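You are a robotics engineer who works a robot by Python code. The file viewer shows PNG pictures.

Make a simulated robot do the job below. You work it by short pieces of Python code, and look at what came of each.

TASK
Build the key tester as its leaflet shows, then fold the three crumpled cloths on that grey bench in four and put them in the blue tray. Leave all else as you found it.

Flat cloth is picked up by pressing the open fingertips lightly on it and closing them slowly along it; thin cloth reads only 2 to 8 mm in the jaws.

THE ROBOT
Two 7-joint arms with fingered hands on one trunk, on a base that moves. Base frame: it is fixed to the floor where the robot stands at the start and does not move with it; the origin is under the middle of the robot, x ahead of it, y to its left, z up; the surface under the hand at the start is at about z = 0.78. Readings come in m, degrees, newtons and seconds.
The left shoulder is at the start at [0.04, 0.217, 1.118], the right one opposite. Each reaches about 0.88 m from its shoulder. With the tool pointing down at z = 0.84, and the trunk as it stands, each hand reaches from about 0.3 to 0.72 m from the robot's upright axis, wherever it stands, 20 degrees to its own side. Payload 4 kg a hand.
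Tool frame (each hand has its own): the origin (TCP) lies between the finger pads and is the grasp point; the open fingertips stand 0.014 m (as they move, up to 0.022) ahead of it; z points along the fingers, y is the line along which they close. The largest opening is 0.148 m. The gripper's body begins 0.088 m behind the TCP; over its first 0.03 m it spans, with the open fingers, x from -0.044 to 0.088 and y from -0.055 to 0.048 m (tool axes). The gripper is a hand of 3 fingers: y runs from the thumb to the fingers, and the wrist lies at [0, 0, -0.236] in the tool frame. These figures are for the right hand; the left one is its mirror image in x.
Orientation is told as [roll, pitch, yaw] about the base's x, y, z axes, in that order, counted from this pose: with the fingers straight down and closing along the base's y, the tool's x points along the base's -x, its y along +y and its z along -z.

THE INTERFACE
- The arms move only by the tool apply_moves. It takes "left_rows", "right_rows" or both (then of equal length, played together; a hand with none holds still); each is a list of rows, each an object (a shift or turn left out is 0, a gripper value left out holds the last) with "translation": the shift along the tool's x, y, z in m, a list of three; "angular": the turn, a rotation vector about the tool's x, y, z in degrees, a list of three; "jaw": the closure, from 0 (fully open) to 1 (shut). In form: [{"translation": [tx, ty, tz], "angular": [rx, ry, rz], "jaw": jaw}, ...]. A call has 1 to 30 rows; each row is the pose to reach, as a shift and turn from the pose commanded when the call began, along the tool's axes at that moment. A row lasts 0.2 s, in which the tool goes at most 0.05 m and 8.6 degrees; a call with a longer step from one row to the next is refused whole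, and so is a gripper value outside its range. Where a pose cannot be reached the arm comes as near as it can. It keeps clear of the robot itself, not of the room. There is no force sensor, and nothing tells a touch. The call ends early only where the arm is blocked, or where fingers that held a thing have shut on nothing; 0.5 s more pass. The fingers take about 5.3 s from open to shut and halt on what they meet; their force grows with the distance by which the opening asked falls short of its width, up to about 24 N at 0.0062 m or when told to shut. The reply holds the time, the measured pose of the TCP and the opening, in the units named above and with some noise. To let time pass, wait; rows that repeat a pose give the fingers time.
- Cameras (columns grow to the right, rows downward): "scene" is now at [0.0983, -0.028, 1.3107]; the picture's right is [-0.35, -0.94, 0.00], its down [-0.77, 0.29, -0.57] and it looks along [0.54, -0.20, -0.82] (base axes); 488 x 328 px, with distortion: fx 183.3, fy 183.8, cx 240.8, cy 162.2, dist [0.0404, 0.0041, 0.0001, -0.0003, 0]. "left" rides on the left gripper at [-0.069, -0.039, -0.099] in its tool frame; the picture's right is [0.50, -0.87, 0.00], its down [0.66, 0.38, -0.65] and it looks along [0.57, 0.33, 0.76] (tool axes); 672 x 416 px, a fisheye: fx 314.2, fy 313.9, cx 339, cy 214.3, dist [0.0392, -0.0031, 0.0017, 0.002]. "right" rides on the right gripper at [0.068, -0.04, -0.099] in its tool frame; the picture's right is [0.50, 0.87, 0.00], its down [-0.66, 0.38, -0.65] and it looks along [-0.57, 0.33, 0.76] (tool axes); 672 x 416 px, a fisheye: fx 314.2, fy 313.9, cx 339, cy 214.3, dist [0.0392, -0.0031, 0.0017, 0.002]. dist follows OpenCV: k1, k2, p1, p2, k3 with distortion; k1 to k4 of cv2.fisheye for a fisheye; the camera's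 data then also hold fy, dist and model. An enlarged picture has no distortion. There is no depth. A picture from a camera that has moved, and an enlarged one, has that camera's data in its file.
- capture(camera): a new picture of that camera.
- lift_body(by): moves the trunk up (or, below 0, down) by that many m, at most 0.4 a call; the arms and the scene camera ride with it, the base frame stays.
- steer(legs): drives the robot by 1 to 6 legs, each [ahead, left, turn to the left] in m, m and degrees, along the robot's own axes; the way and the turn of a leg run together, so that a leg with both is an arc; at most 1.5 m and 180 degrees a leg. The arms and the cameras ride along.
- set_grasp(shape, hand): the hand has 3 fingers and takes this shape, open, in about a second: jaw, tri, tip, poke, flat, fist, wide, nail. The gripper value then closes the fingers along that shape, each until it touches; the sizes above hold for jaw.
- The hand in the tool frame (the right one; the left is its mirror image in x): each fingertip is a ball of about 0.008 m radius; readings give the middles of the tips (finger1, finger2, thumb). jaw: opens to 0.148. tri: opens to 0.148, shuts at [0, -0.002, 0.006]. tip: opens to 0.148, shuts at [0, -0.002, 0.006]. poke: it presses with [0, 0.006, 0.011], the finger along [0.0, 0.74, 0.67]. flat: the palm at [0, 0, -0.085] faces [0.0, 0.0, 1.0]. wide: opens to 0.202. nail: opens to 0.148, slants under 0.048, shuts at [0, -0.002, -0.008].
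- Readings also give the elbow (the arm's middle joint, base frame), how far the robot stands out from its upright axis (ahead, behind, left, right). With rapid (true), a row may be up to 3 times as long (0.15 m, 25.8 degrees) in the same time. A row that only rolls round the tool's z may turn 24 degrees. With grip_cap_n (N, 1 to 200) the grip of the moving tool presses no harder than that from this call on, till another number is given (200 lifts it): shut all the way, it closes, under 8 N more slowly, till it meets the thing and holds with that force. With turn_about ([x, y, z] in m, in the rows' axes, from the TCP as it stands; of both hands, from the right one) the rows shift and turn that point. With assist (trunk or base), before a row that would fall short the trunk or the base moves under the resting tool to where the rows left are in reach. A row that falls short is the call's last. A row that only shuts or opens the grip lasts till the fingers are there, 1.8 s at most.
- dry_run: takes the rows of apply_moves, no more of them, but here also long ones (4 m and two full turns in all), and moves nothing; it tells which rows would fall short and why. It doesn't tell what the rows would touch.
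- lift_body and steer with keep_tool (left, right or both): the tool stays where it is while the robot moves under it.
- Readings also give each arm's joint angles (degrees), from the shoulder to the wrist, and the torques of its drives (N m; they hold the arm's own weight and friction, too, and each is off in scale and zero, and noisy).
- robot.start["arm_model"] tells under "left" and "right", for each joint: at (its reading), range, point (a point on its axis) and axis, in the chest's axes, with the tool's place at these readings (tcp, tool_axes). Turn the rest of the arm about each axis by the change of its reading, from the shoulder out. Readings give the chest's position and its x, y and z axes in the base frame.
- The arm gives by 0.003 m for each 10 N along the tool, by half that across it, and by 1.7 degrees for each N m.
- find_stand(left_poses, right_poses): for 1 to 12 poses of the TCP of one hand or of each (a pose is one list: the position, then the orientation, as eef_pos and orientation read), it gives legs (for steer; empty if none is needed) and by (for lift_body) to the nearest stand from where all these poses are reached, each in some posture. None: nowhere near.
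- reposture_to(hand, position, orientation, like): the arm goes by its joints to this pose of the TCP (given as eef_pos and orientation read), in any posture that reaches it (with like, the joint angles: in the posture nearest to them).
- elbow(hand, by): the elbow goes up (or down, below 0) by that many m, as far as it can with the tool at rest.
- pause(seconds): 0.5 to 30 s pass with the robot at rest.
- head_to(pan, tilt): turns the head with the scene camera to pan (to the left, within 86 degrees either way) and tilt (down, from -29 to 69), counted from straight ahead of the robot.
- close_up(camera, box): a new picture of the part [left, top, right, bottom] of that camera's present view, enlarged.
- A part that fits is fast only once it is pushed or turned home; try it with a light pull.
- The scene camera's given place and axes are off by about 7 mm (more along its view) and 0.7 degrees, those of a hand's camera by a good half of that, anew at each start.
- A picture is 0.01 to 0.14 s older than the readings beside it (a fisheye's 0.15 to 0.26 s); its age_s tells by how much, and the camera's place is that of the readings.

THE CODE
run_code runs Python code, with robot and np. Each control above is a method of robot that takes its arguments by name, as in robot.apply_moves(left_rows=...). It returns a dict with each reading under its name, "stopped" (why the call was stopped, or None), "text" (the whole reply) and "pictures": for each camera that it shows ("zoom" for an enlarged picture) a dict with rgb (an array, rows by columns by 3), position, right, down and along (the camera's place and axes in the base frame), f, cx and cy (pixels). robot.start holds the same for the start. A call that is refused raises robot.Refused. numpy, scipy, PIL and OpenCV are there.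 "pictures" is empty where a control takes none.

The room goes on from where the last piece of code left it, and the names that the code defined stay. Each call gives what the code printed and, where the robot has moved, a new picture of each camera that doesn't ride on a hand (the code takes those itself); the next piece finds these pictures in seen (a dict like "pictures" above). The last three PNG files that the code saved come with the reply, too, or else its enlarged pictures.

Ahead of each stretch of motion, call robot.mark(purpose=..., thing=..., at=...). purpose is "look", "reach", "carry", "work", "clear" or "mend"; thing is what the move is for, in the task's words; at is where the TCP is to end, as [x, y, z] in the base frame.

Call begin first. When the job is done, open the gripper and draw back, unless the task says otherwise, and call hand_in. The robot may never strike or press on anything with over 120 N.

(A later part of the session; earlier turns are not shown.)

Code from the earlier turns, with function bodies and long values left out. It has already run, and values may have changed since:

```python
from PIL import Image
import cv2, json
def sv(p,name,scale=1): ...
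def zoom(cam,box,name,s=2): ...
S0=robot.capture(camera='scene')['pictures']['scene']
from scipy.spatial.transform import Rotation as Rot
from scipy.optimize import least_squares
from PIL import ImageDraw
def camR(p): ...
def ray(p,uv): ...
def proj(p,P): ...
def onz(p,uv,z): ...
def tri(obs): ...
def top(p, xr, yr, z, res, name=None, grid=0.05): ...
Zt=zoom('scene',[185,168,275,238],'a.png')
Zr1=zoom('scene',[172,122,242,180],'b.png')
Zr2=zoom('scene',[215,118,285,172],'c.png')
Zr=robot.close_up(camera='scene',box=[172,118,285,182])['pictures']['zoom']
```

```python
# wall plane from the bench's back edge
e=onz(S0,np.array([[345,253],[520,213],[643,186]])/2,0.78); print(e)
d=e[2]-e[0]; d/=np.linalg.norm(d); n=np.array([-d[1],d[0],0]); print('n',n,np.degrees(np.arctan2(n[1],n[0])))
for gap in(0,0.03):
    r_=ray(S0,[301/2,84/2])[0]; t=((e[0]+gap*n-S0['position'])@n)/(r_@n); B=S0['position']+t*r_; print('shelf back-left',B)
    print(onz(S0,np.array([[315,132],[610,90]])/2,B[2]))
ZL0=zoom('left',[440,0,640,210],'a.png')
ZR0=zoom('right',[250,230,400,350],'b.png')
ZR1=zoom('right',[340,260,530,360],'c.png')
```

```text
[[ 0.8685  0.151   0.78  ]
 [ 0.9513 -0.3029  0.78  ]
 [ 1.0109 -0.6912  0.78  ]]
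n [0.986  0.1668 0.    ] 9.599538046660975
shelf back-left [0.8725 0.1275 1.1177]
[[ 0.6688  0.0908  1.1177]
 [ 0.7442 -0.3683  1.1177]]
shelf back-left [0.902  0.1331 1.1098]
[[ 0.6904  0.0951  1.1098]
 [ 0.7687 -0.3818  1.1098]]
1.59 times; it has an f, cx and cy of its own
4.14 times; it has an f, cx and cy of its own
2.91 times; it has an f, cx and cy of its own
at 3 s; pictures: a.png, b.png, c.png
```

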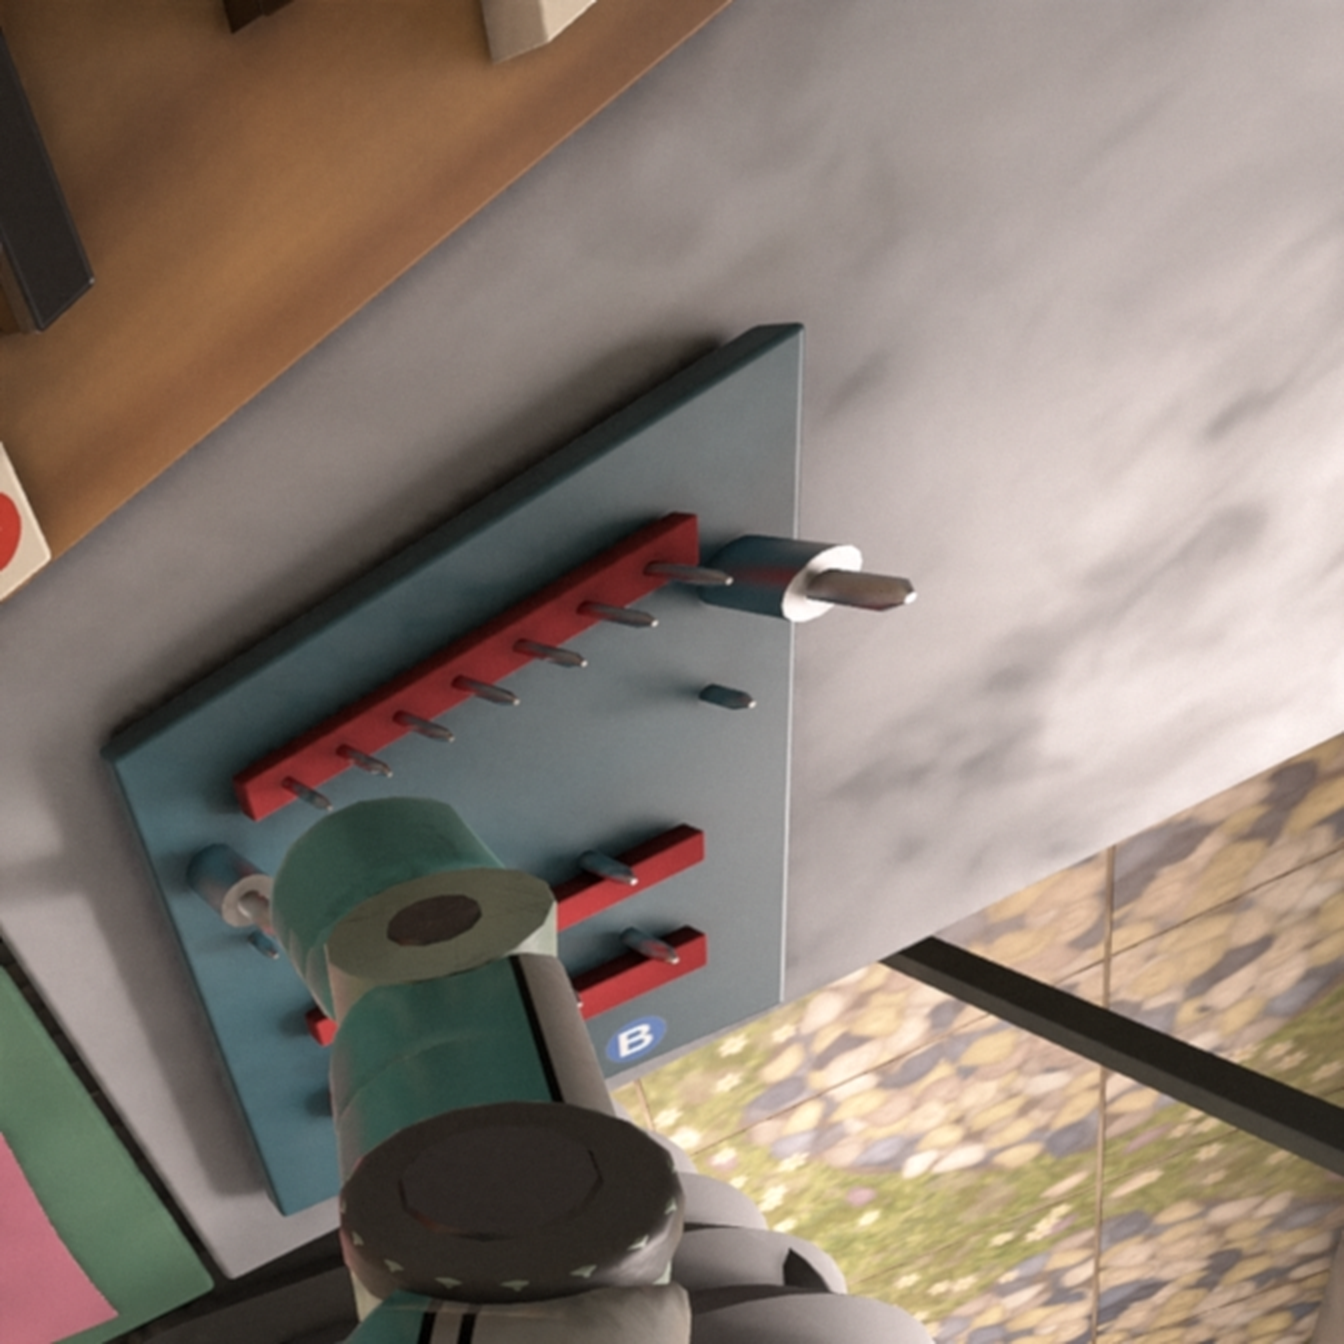

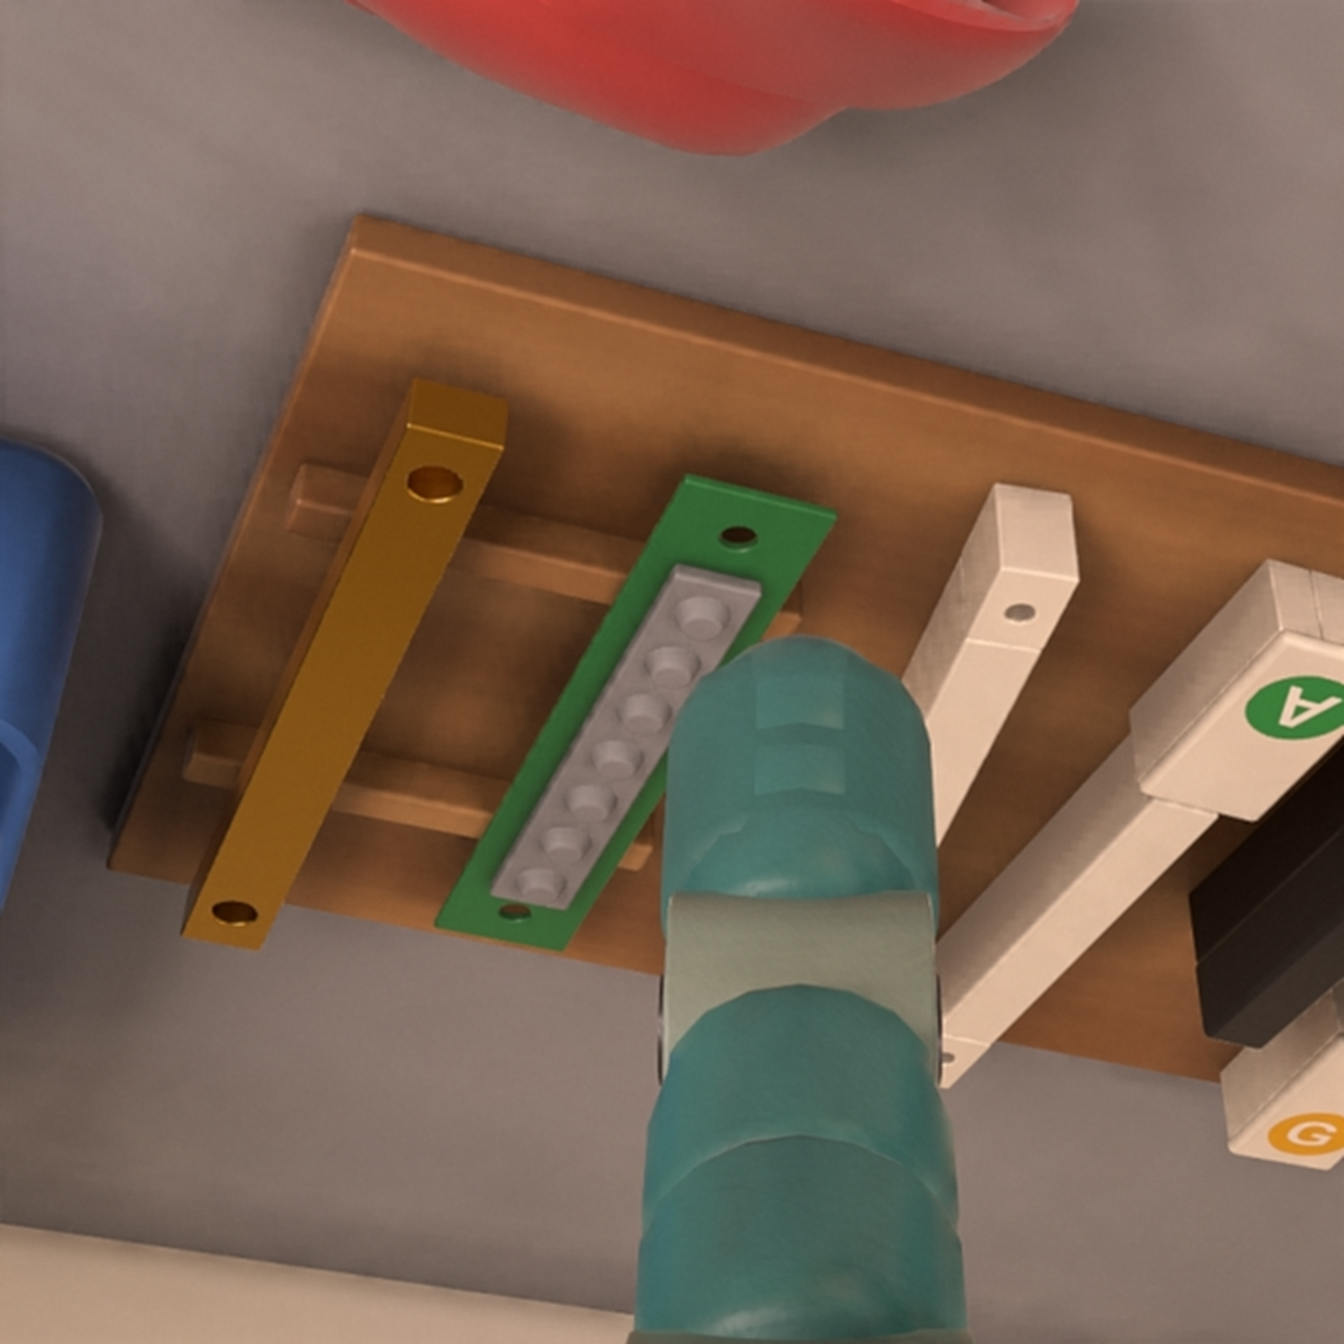

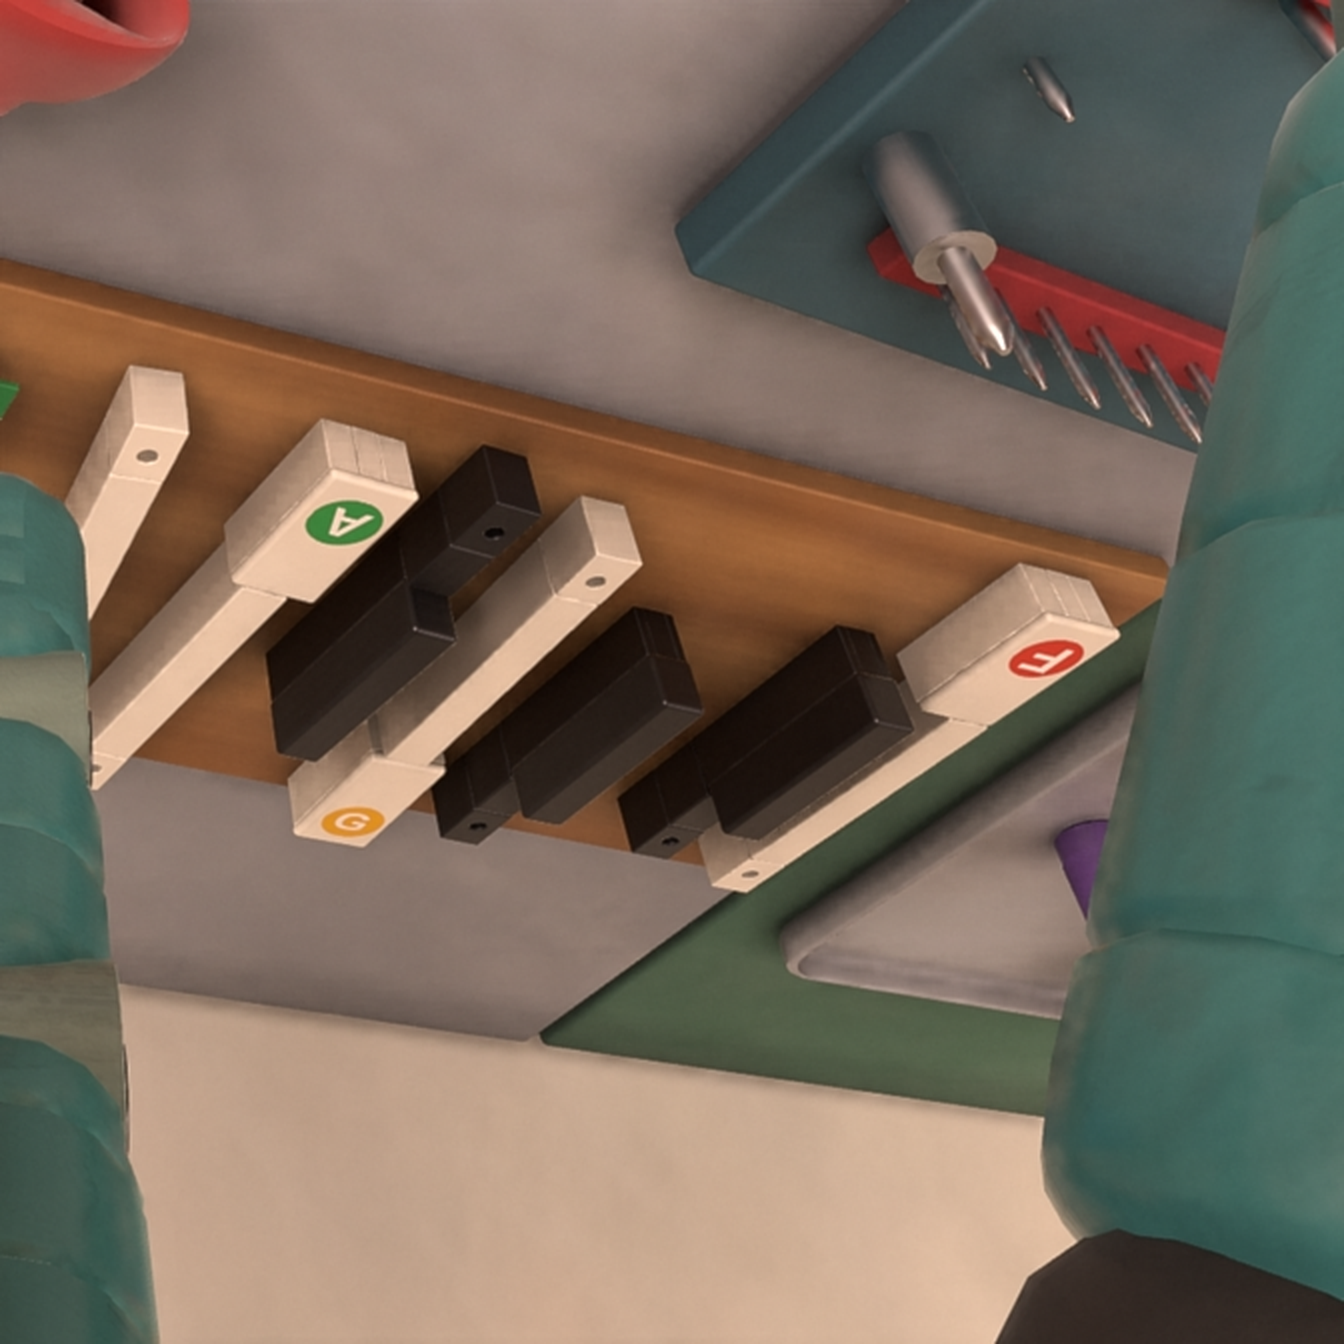

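```python
zz=zoom('scene',[290,20,460,190],'a.png',2)
def overlay(p,pts,name,s=2,lines=None,col=(255,255,0),r=3,labels=None,crop=None):
    im=Image.fromarray(p['rgb']); im=im.resize((int(im.width*s),int(im.height*s)),Image.LANCZOS); d=ImageDraw.Draw(im)
    if pts is not None and len(pts):
        for i,(u,v) in enumerate((proj(p,pts)+0.5)*s-0.5):
            d.ellipse([u-r,v-r,u+r,v+r],outline=col)
            if labels is not None: d.text((u+5,v-12),str(labels[i]),fill=col)
    for L in lines or []:
        L=np.array(L); Q=np.vstack([np.linspace(a,b,8) for a,b in zip(L[:-1],L[1:])])
        d.line([tuple(q) for q in (proj(p,Q)+0.5)*s-0.5],fill=col)
    if crop: im=im.crop(crop)
    im.save(name)
def ring(c,r,n=(0,0,1),k=33):
    n=np.array(n,float); n/=np.linalg.norm(n); a=np.cross(n,[1,0.1,0.01]); a/=np.linalg.norm(a); b=np.cross(n,a); t=np.linspace(0,2*np.pi,k)
    return np.array(c)+r*(np.outer(np.cos(t),a)+np.outer(np.sin(t),b))
W=np.array([0.4195,-0.310,0.9416+0.236])
overlay(zz,[W],'a.png',3,lines=[ring(W,r,W-zz['position']) for r in(0.04,0.06)])
zl=robot.close_up(camera='scene',box=[40,0,200,150])['pictures']['zoom']
W=np.array([0.5615,0.1637,0.9864+0.236])
overlay(zl,[W],'b.png',3,lines=[ring(W,r,W-zl['position']) for r in(0.04,0.06)])
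zs=zoom('scene',[140,25,315,140],'c.png',2.5)
U=lambda u,v,s=2:((u+0.5)/s-0.5,(v+0.5)/s-0.5)
ZR2=ZR1
print(tri([(ZR1,U(540,1040)),(S0,U(345,253))]))
print(tri([(ZR0,U(738,535)),(Zr2,U(619,358))]))
print(tri([(ZR0,U(434,484)),(Zr2,U(753,319))]))
print(tri([(ZR1,U(1003,352)),(Zt,U(577,53)),(ZL0,U(911,596))]))
print(tri([(ZR1,U(1071,119)),(Zt,U(585,170)),(ZL0,U(751,704))]))
```

```text
1.98 times; it has an f, cx and cy of its own
2.82 times; it has an f, cx and cy of its own
(array([0.8395, 0.146 , 0.7994]), array([0.0023, 0.0023]))
(array([ 0.6143, -0.2073,  0.8114]), array([0.0008, 0.0008]))
(array([ 0.6155, -0.2529,  0.8192]), array([0.001, 0.001]))
(array([ 0.4772, -0.085 ,  0.8427]), array([0.0047, 0.0072, 0.0061]))
(array([ 0.4492, -0.0818,  0.811 ]), array([0.0044, 0.0074, 0.0061]))
at 3 s; pictures: a.png, b.png, c.png
```

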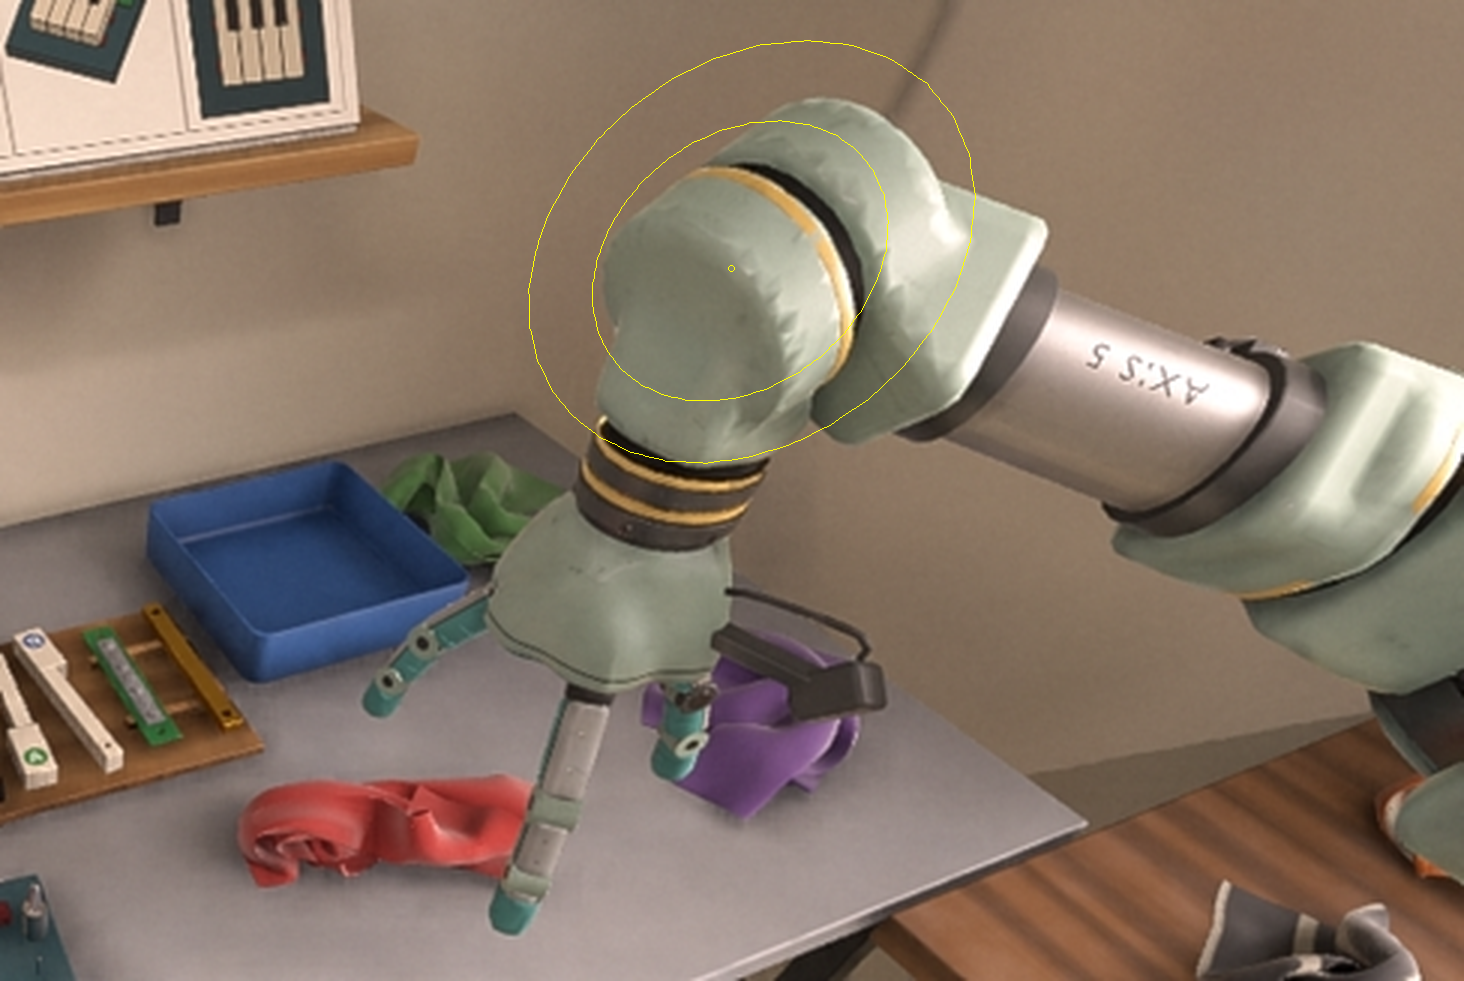

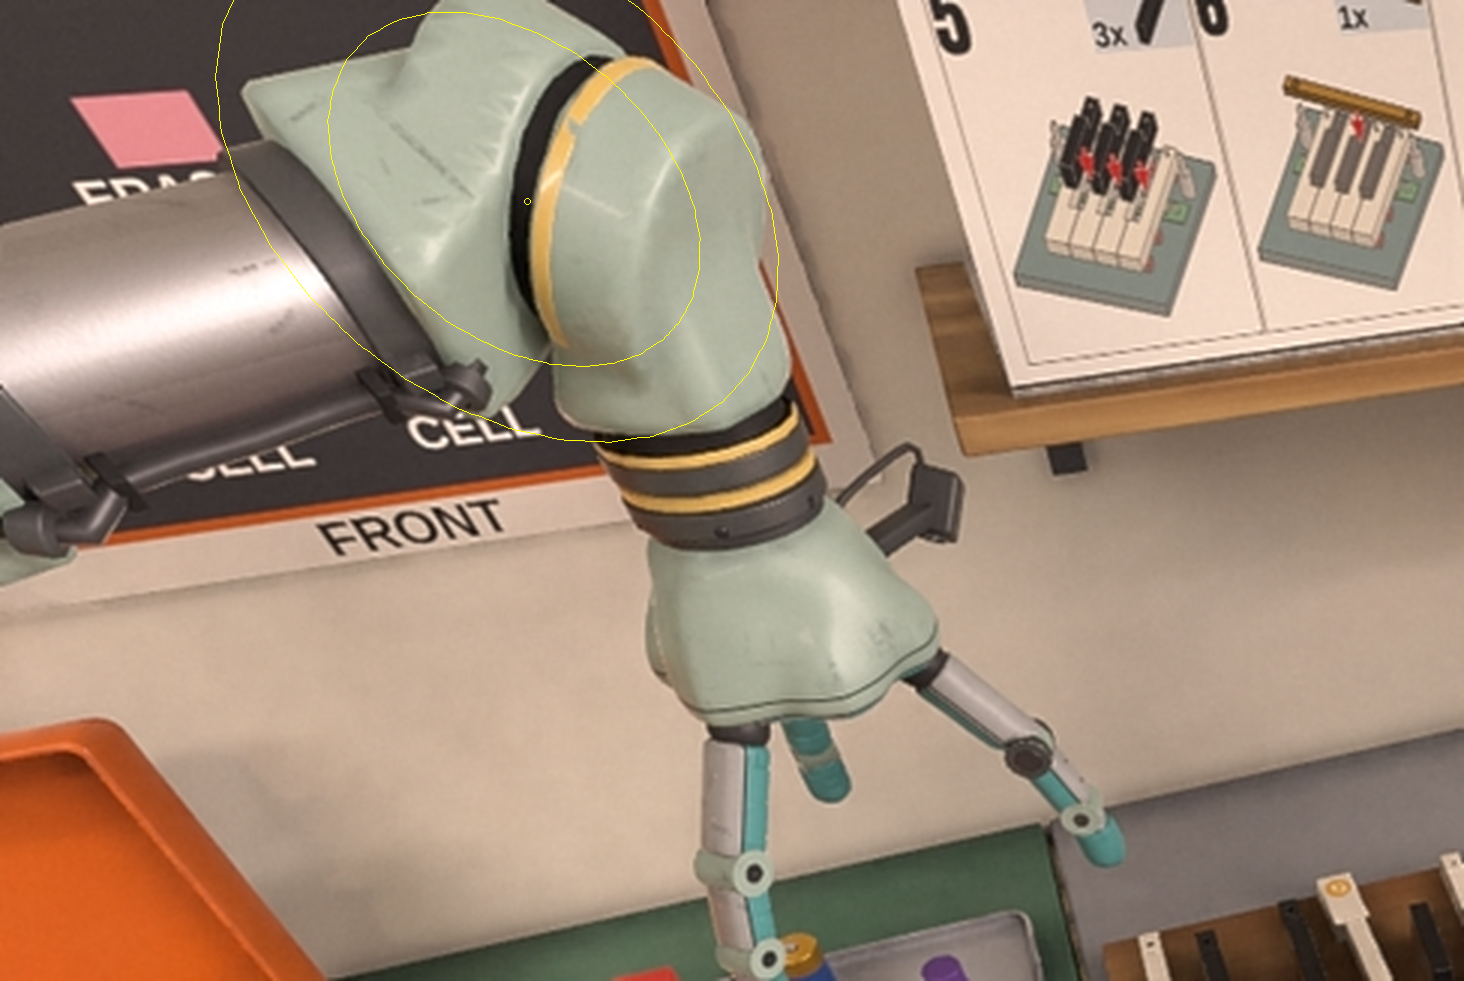

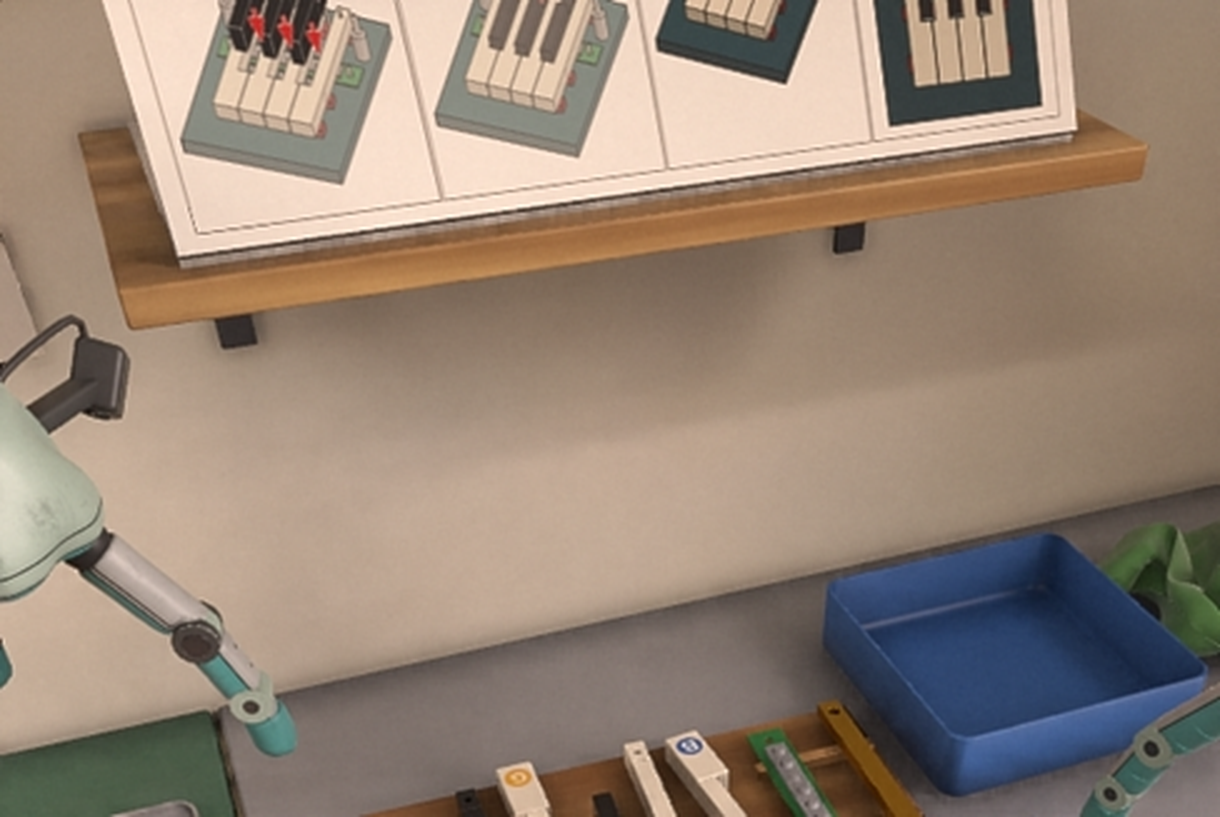

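```python
for i in range(4):
    r=robot.capture(camera='right'); p=r['pictures']['right']; print(list(r.keys()) if i==0 else '',p['position'],p['along'],p['right'])
for i in range(3):
    r=robot.close_up(camera='right',box=[250,230,400,350]); p=r['pictures']['zoom']; print(list(r.keys()) if i==0 else '',p['position'],p['along'],p['right'],p['f'],p['cx'],p['cy'],p['rgb'].shape)
print(ray(H0right,[325,290]),ray(H0right,[324.5,289.5]))
for i in range(3):
    r=robot.capture(camera='scene'); p=r['pictures']['scene']; print(p['position'],p['along'],p['right'])
print(Zt['along'],Zr['along'])
import os; print(os.listdir('.'), os.cpu_count())
```

```text
['stopped', 'text', 'taken', 'pictures'] [ 0.3515 -0.3497  1.0409] [ 0.5657  0.3292 -0.756 ] [-0.4996  0.8663  0.0035]
 [ 0.3515 -0.3497  1.0409] [ 0.5657  0.3292 -0.756 ] [-0.4996  0.8663  0.0035]
 [ 0.3515 -0.3497  1.0409] [ 0.5657  0.3292 -0.756 ] [-0.4996  0.8663  0.0035]
 [ 0.3515 -0.3497  1.0409] [ 0.5657  0.3292 -0.756 ] [-0.4996  0.8663  0.0035]
['stopped', 'text', '4.14 times; it has an f, cx and cy of its own', 'pictures'] [ 0.3515 -0.3497  1.0409] [ 0.5657  0.3292 -0.756 ] [-0.4996  0.8663  0.0035] 1302.3 400.7 -2.5 (672, 672, 3)
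 [ 0.3515 -0.3497  1.0409] [ 0.5657  0.3292 -0.756 ] [-0.4996  0.8663  0.0035] 1302.3 400.7 -2.5 (672, 672, 3)
 [ 0.3515 -0.3497  1.0409] [ 0.5657  0.3292 -0.756 ] [-0.4996  0.8663  0.0035] 1302.3 400.7 -2.5 (672, 672, 3)
[[ 0.7271  0.3708 -0.5777]] [[ 0.7271  0.369  -0.579 ]]
[ 0.1086 -0.0185  1.32  ] [ 0.6516 -0.1382 -0.7459] [-0.2073 -0.9783  0.0002]
[ 0.1086 -0.0185  1.32  ] [ 0.6516 -0.1382 -0.7459] [-0.2073 -0.9783  0.0002]
[ 0.1086 -0.0185  1.32  ] [ 0.6516 -0.1382 -0.7459] [-0.2073 -0.9783  0.0002]
[ 0.6516 -0.1382 -0.7459] [ 0.6516 -0.1382 -0.7459]
['now.json', '.link', '.new', 'a.png', '.mark', 'c.png', '.shown', 'printed.txt', 'pics', 'b.png'] 2
at 3 s; pictures: 031_zoom.png, 032_zoom.png, 033_zoom.png
```

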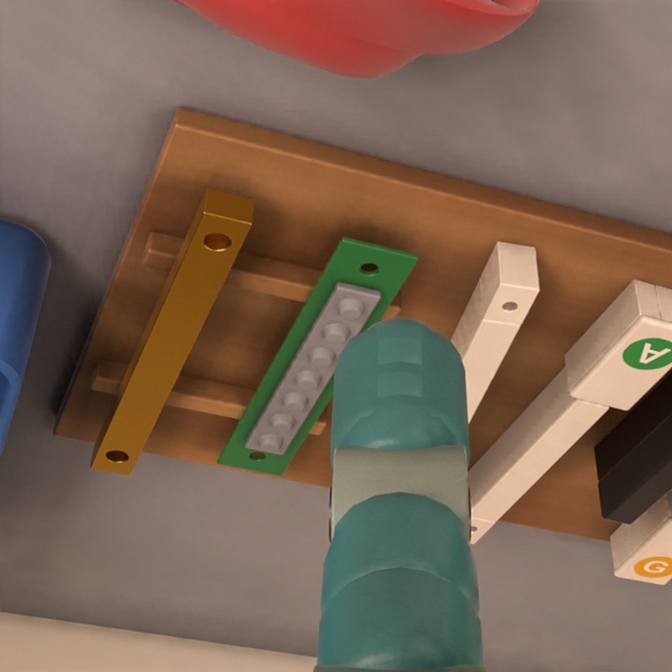

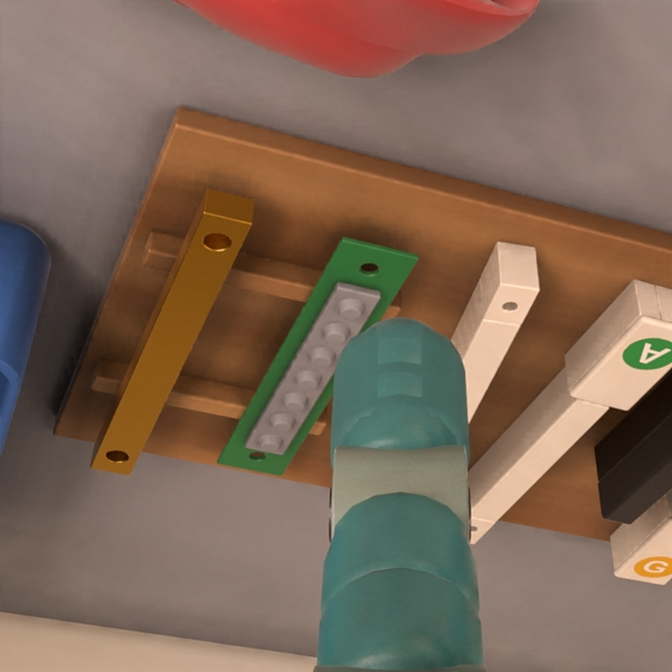

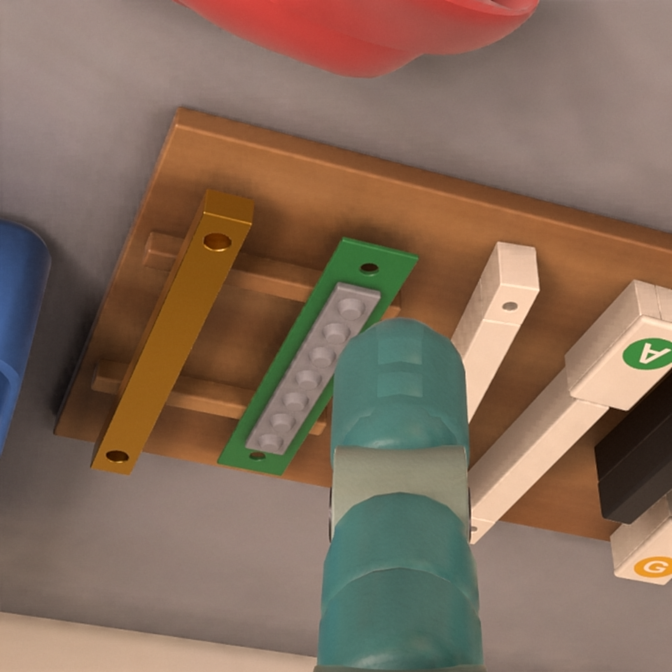

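```python
R0=np.diag([-1.,1,-1])
def Rof(o): return Rot.from_euler('xyz',o,degrees=True).as_matrix()@R0
def oof(R): return Rot.from_matrix(R@R0.T).as_euler('xyz',degrees=True)
st=robot.start
last={'left':(np.array([0.5614,0.1638,0.9863]),Rof([0.1,0.05,0.05])),'right':(np.array([0.4195,-0.3101,0.9416]),Rof([0.15,0.05,0]))}
for h,p in(('left',H0left),('right',H0right)):
    t,R=last[h]; print(h,R.T@(p['position']-t)); print(R.T@camR(p))
def tips(h):
    t,R=last[h]; s=1 if h=='right' else -1
    return t+np.array([[s*0.071,0.041,0.006],[-s*0.071,0.041,0.006],[0,-0.082,0.006]])@R.T
def sheet(items,name,cols=3,size=500):
    rows=(len(items)+cols-1)//cols; S=Image.new('RGB',(cols*size,rows*size))
    for i,f in enumerate(items):
        im=Image.open(f) if isinstance(f,str) else f
        im=im.copy(); im.thumbnail((size,size),Image.LANCZOS); S.paste(im,((i%cols)*size,(i//cols)*size))
    S.save(name)
os.makedirs('/tmp/w',exist_ok=True)
def zat(cam,parent,P,half):
    u,v=proj(parent,P)[0]; H,W_=parent['rgb'].shape[:2]
    b=[max(0,u-half),max(0,v-half),min(W_,u+half),min(H,v+half)]
    return robot.close_up(camera=cam,box=[float(x) for x in b])['pictures']['zoom']
FZ={};fs=[]
for h,p in(('left',H0left),('right',H0right)):
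    for i,T in enumerate(tips(h)):
        z=zat(h,p,T,45); FZ[h,i]=z; f='/tmp/w/f%s%d.png'%(h,i); fs.append(f)
        overlay(z,[T],f,1,lines=[ring(T,0.008,T-z['position'])])
sheet(fs,'a.png',3,672)
```

```text
left [-0.0691 -0.0389 -0.0991]
[[ 0.5003  0.6554  0.5658]
 [-0.8658  0.3779  0.3279]
 [ 0.0011 -0.654   0.7565]]
right [ 0.0681 -0.0393 -0.0993]
[[ 0.4996 -0.6555 -0.5664]
 [ 0.8663  0.3775  0.3273]
 [-0.0007 -0.6541  0.7564]]
at 3 s; pictures: fright0.png, fright1.png, fright2.png
```

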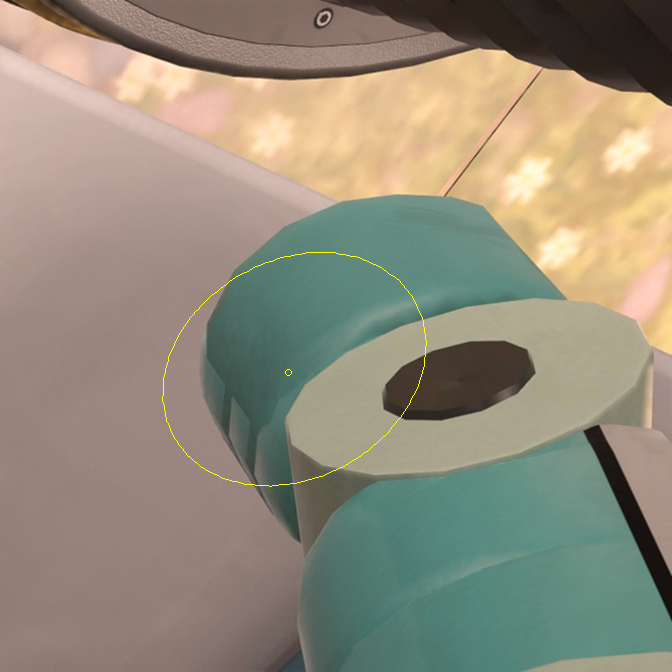

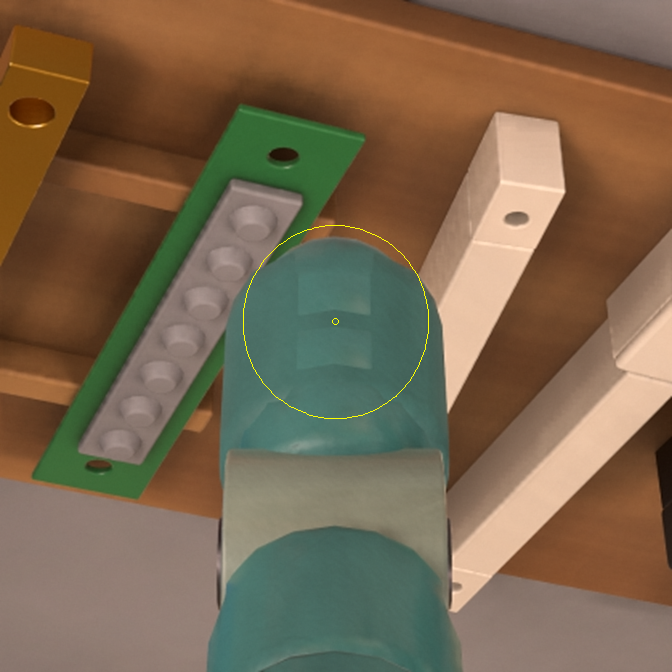

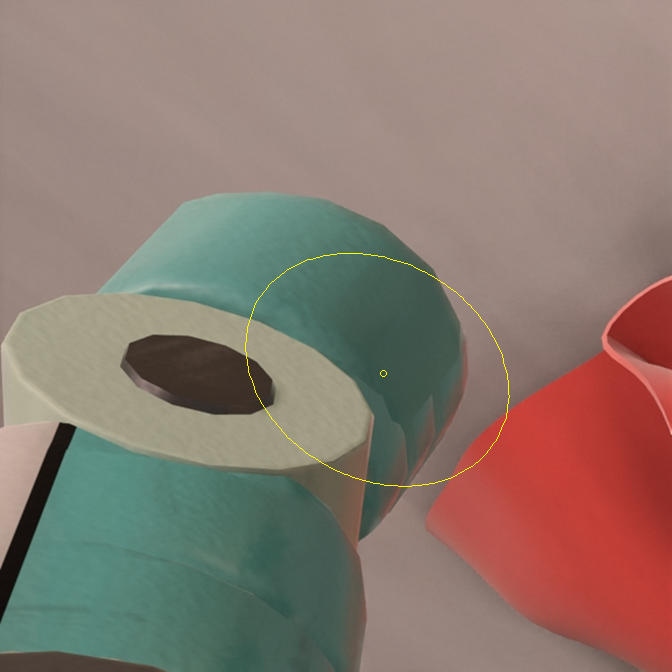

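View /workdir/runs/start0/a.png

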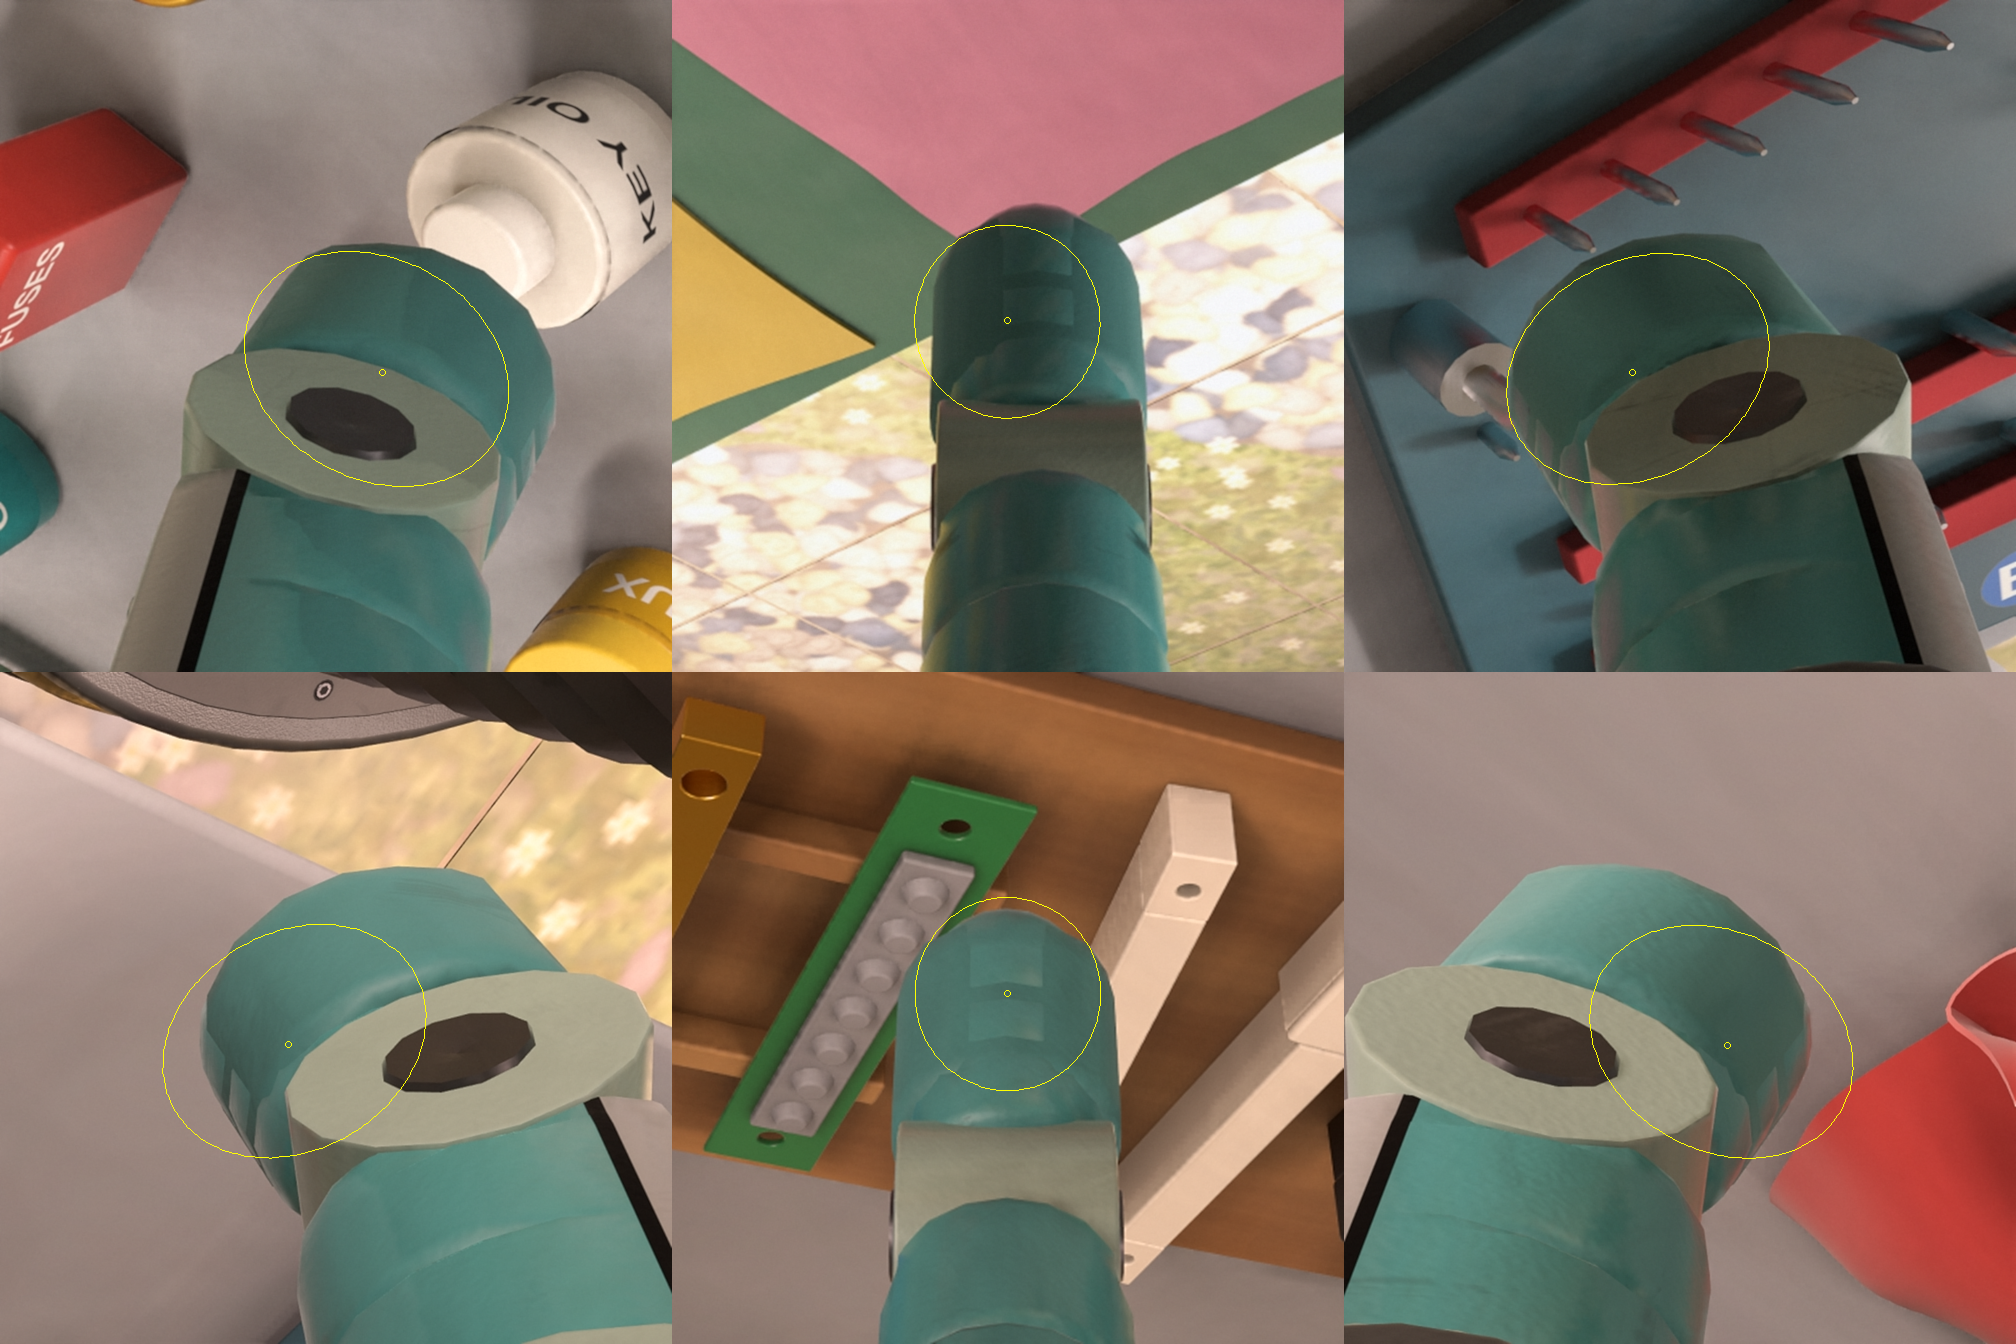

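```python
MNT={}
for h,p in(('left',H0left),('right',H0right)):
    t,R=last[h]; MNT[h]=(R.T@(p['position']-t),R.T@camR(p))
def toolpose(h,p):
    m,Rm=MNT[h]; R=camR(p)@Rm.T; return p['position']-R@m,R
DEL={c:np.zeros(6) for c in('scene','left','right')}
def cor(p,D=None):
    d=(D or DEL)[p['cam']]; R=camR(p); q=dict(p); q['position']=p['position']+R@d[:3]
    R2=R@Rot.from_rotvec(d[3:]).as_matrix(); q['right'],q['down'],q['along']=R2.T; q['cam']=None; return q
for p in(S0,Zt,Zr,Zr1,Zr2,zz,zl,zs): p['cam']='scene'
for p in(H0left,ZL0,FZ['left',0],FZ['left',1],FZ['left',2]): p['cam']='left'
for p in(H0right,ZR0,ZR1,FZ['right',0],FZ['right',1],FZ['right',2]): p['cam']='right'
OBS=[]  # (pic,name,uv,sigma_rad)
def add(p,d,s=2,sig=0.7):
    for k,uv in d.items(): OBS.append((p,k,np.array(U(uv[0],uv[1],s)),sig))
add(ZL0,dict(r1=(331,807),r2=(390,773),r3=(452,737),r4=(517,701),r5=(584,663),r6=(656,622),r7=(729,580),pR=(911,596),sR=(751,704),sL=(276,955),b3=(633,881),w4=(675,959),lB=(636,1039)))
add(Zt,dict(r1=(290,106),r2=(327,97),r3=(364,89),r4=(401,80),r5=(437,72),r6=(473,64),r7=(510,56),pL=(231,130),pR=(577,53),sL=(269,245),sR=(585,170),b1=(370,291),b2=(448,271),b3=(527,252),w1=(364,383),w2=(436,365),w3=(507,346),w4=(577,329),lB=(612,472)))
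add(ZR1,dict(pR=(1003,352),sR=(1071,119),r7=(987,367),r6=(1043,386),r5=(1097,406),r4=(1148,424),r3=(1198,441),hB=(147,456),hK3=(493,533),hG=(594,582),hK2=(478,826),hK1=(669,841),hF=(750,874),hA=(97,769),tA=(344,522),tG=(352,822),tF=(1046,659)))
add(ZR0,dict(hBn=(434,484),hBf=(234,912),hSn=(738,535),hSf=(514,911),hB=(1019,612),hA=(948,1058)))
add(Zr1,dict(hF=(262,260),hK1=(356,255),hK2=(494,202),hG=(675,382),hK3=(771,377),hA=(768,125),tF=(334,494),tG=(574,165),tA=(854,336),tB=(850,115)))
add(Zr2,dict(hG=(168,459),hK3=(271,452),hA=(267,183),hB=(510,387),hSf=(494,162),hSn=(619,358),hBf=(606,111),hBn=(753,319),tA=(360,410),tB=(356,173),tG=(59,227)))
# finger caps: (pic,hand pose,azimuth,side or 0=facing,joint,uv,sig)
PL=toolpose('left',H0left); PR=toolpose('right',H0right)
CAP=[(FZ['left',0],PL,150,0,0,(351,423),4),(FZ['left',2],PL,270,0,0,(395,407),4),(FZ['right',0],PR,30,0,0,(459,380),4),(FZ['right',2],PR,270,0,0,(197,374),4),
 (FZ['left',1],PL,30,'l',0,(260,505),4),(FZ['left',1],PL,30,'r',0,(479,505),4),(FZ['right',1],PR,150,'l',0,(217,563),4),(FZ['right',1],PR,150,'r',0,(452,563),4),
 (zz,PR,150,0,0,U(388,681,3),0.7),(zz,PR,150,0,1,U(423,642,3),0.7),(zz,PR,270,0,0,U(688,745,3),0.7),
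 (zl,PL,270,0,0,U(1081,820,3),0.7),(zl,PL,30,0,0,U(769,960,3),0.7),(zl,PL,30,0,1,U(755,873,3),0.7),
 (H0left,PL,150,0,1,U(202,287,1.5),1),(H0right,PR,30,0,1,U(862,284,1.5),1)]
def capP(pose,az,side,g,p):
    t,R=pose; a=np.radians(az); e=np.array([np.cos(a),np.sin(a),0]); n=np.array([-e[1],e[0],0])
    c=[t+R@(g[0]*e+s*g[2]*n+[0,0,g[1]]) for s in(1,-1)]
    if side==0: return min(c,key=lambda q:np.linalg.norm(q-p['position']))
    return sorted(c,key=lambda q:proj(p,q)[0,0])[0 if side=='l' else 1]
PT={}; GC=np.array([0.083,-0.015,0.009,0.07,-0.04,0.009])
def BA(verbose=True,sp=0.0003,sr=0.0006):
    global GC
    names=sorted({o[1] for o in OBS}); names=[n for n in names if len({tuple(np.round(o[0]['position'],3)) for o in OBS if o[1]==n})>1]
    ob=[o for o in OBS if o[1] in names]; idx={n:i for i,n in enumerate(names)}
    X0=[tri([(cor(o[0]),o[2]) for o in ob if o[1]==n])[0] for n in names]
    cams=['scene','left','right']
    key=lambda p:(p['cam'],)+tuple(np.round(np.r_[p['position'],p['right']],4))
    views=sorted({key(o[0]) for o in ob if o[0]['cam']!='scene'}); vi={v:i for i,v in enumerate(views)}
    groups={}
    for o in ob: groups.setdefault(id(o[0]),[]).append(o)
    nP=3*len(names)
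    def res(x,det=False):
        D={c:x[6*i:6*i+6] for i,c in enumerate(cams)}; g=x[18:24]; X=x[24:24+nP].reshape(-1,3); V=x[24+nP:].reshape(-1,6); out=[]; dd=[]
        for G in groups.values():
            p=G[0][0]; D2=D
            if p['cam']!='scene': D2={p['cam']:D[p['cam']]+V[vi[key(p)]]}
            e=(proj(cor(p,D2),X[[idx[o[1]] for o in G]])-np.array([o[2] for o in G]))/np.array([o[3] for o in G])[:,None]; out.append(e.ravel())
            if det: dd+=[(p['cam'],o[1],np.round(ee,1)) for o,ee in zip(G,e)]
        for p,pose,az,side,j,uv,sig in CAP:
            e=(proj(cor(p,D),capP(pose,az,side,g[3*j:3*j+3],p))[0]-uv)/sig; out.append(e)
            if det: dd.append((p['cam'],'cap%d_%d'%(az,j),np.round(e,1)))
        for c in cams: out.append(D[c]/(np.r_[[0.006]*3,[0.01]*3] if c=='scene' else np.r_[[0.004]*3,[0.006]*3]))
        out.append((V/np.r_[[sp]*3,[sr]*3]).ravel())
        return dd if det else np.concatenate(out)
    x0=np.r_[np.concatenate([DEL[c] for c in cams]),GC,np.ravel(X0),np.zeros(6*len(views))]
    s=least_squares(res,x0,loss='soft_l1',f_scale=2,x_scale=0.001); x=s.x
    sd=np.sqrt(np.diag(np.linalg.pinv(s.jac.T@s.jac)))
    for i,c in enumerate(cams):
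        DEL[c]=x[6*i:6*i+6].copy()
        if verbose: print(c,np.round(DEL[c][:3]*1e3,1),np.round(np.degrees(DEL[c][3:]),2),'+-',np.round(sd[6*i:6*i+3]*1e3,1),np.round(np.degrees(sd[6*i+3:6*i+6]),2))
    GC=x[18:24]
    for n in names: PT[n]=x[24+3*idx[n]:27+3*idx[n]].copy()
    if verbose:
        print('caps',GC,'rms',np.sqrt(np.mean(s.fun**2))); print([d for d in res(x,True) if np.abs(d[2]).max()>2.5])
        print('view shifts mm',np.round(np.abs(x[24+nP:].reshape(-1,6)[:,:3]).max(1)*1e3,2))
    return {n:sd[24+3*idx[n]:27+3*idx[n]] for n in names}
sd=BA()
for n in PT: print(n,PT[n],np.round(sd[n]*1e3,1))
```

```text
scene [-7.4  5.2 -4.6] [ 0.33 -0.45 -0.52] +- [3.  2.5 2.2] [0.18 0.28 0.08]
left [-2.4  0.7 -3.6] [-0.2   0.03  0.36] +- [0.4 1.9 2.2] [0.14 0.15 0.1 ]
right [0.4 0.1 4.7] [-0.    0.   -0.09] +- [0.4 1.9 2.2] [0.12 0.14 0.09]
caps [ 0.0786 -0.0159  0.0085  0.0669 -0.048   0.0094] rms 0.43605960027383184
[]
view shifts mm [0.08 0.15]
b3 [ 0.4176 -0.0509  0.8152] [0.7 0.6 3. ]
hA [ 0.7355 -0.0958  0.8056] [1.7 1.  3.2]
hB [ 0.6171 -0.1576  0.8043] [1.1 0.7 3. ]
hBf [ 0.7531 -0.2273  0.8053] [2.4 0.9 3.3]
hBn [ 0.6319 -0.2461  0.8053] [1.6 0.7 3.1]
hF [0.6966 0.0976 0.8048] [1.5 1.3 3.2]
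hG [ 0.6064 -0.042   0.8042] [1.  0.7 3.1]
hK1 [0.6933 0.0639 0.8044] [1.5 1.2 3.2]
hK2 [0.7124 0.0121 0.8047] [1.5 1.1 3.2]
hK3 [ 0.6028 -0.0749  0.8041] [0.9 0.7 3. ]
hSf [ 0.7405 -0.1815  0.7983] [2.1 0.9 3.2]
hSn [ 0.6293 -0.1988  0.7979] [1.4 0.7 3.1]
lB [ 0.3434 -0.0655  0.7971] [0.7 0.7 3.1]
pR [ 0.4785 -0.0802  0.8423] [0.5 0.5 2.9]
r1 [0.4858 0.0219 0.8269] [0.6 0.5 3. ]
r2 [0.4871 0.0087 0.8271] [0.6 0.5 3. ]
r3 [ 0.4882 -0.0048  0.8268] [0.6 0.5 3. ]
r4 [ 0.4893 -0.0181  0.8271] [0.6 0.5 3. ]
r5 [ 0.4903 -0.0313  0.8272] [0.6 0.5 3. ]
r6 [ 0.4914 -0.0449  0.8272] [0.6 0.5 3. ]
r7 [ 0.4927 -0.0582  0.8271] [0.6 0.5 3. ]
sL [0.4408 0.0344 0.8104] [0.7 0.5 3. ]
sR [ 0.45   -0.0773  0.8104] [0.5 0.5 3. ]
tA [ 0.6157 -0.1067  0.8046] [1.  0.7 3. ]
tF [0.5768 0.0748 0.8049] [0.9 0.8 3.1]
tG [ 0.7271 -0.0194  0.8049] [1.6 1.  3.2]
w4 [ 0.3856 -0.0621  0.8152] [0.7 0.6 3. ]
at 3 s; pictures: none, as the robot has not moved
```

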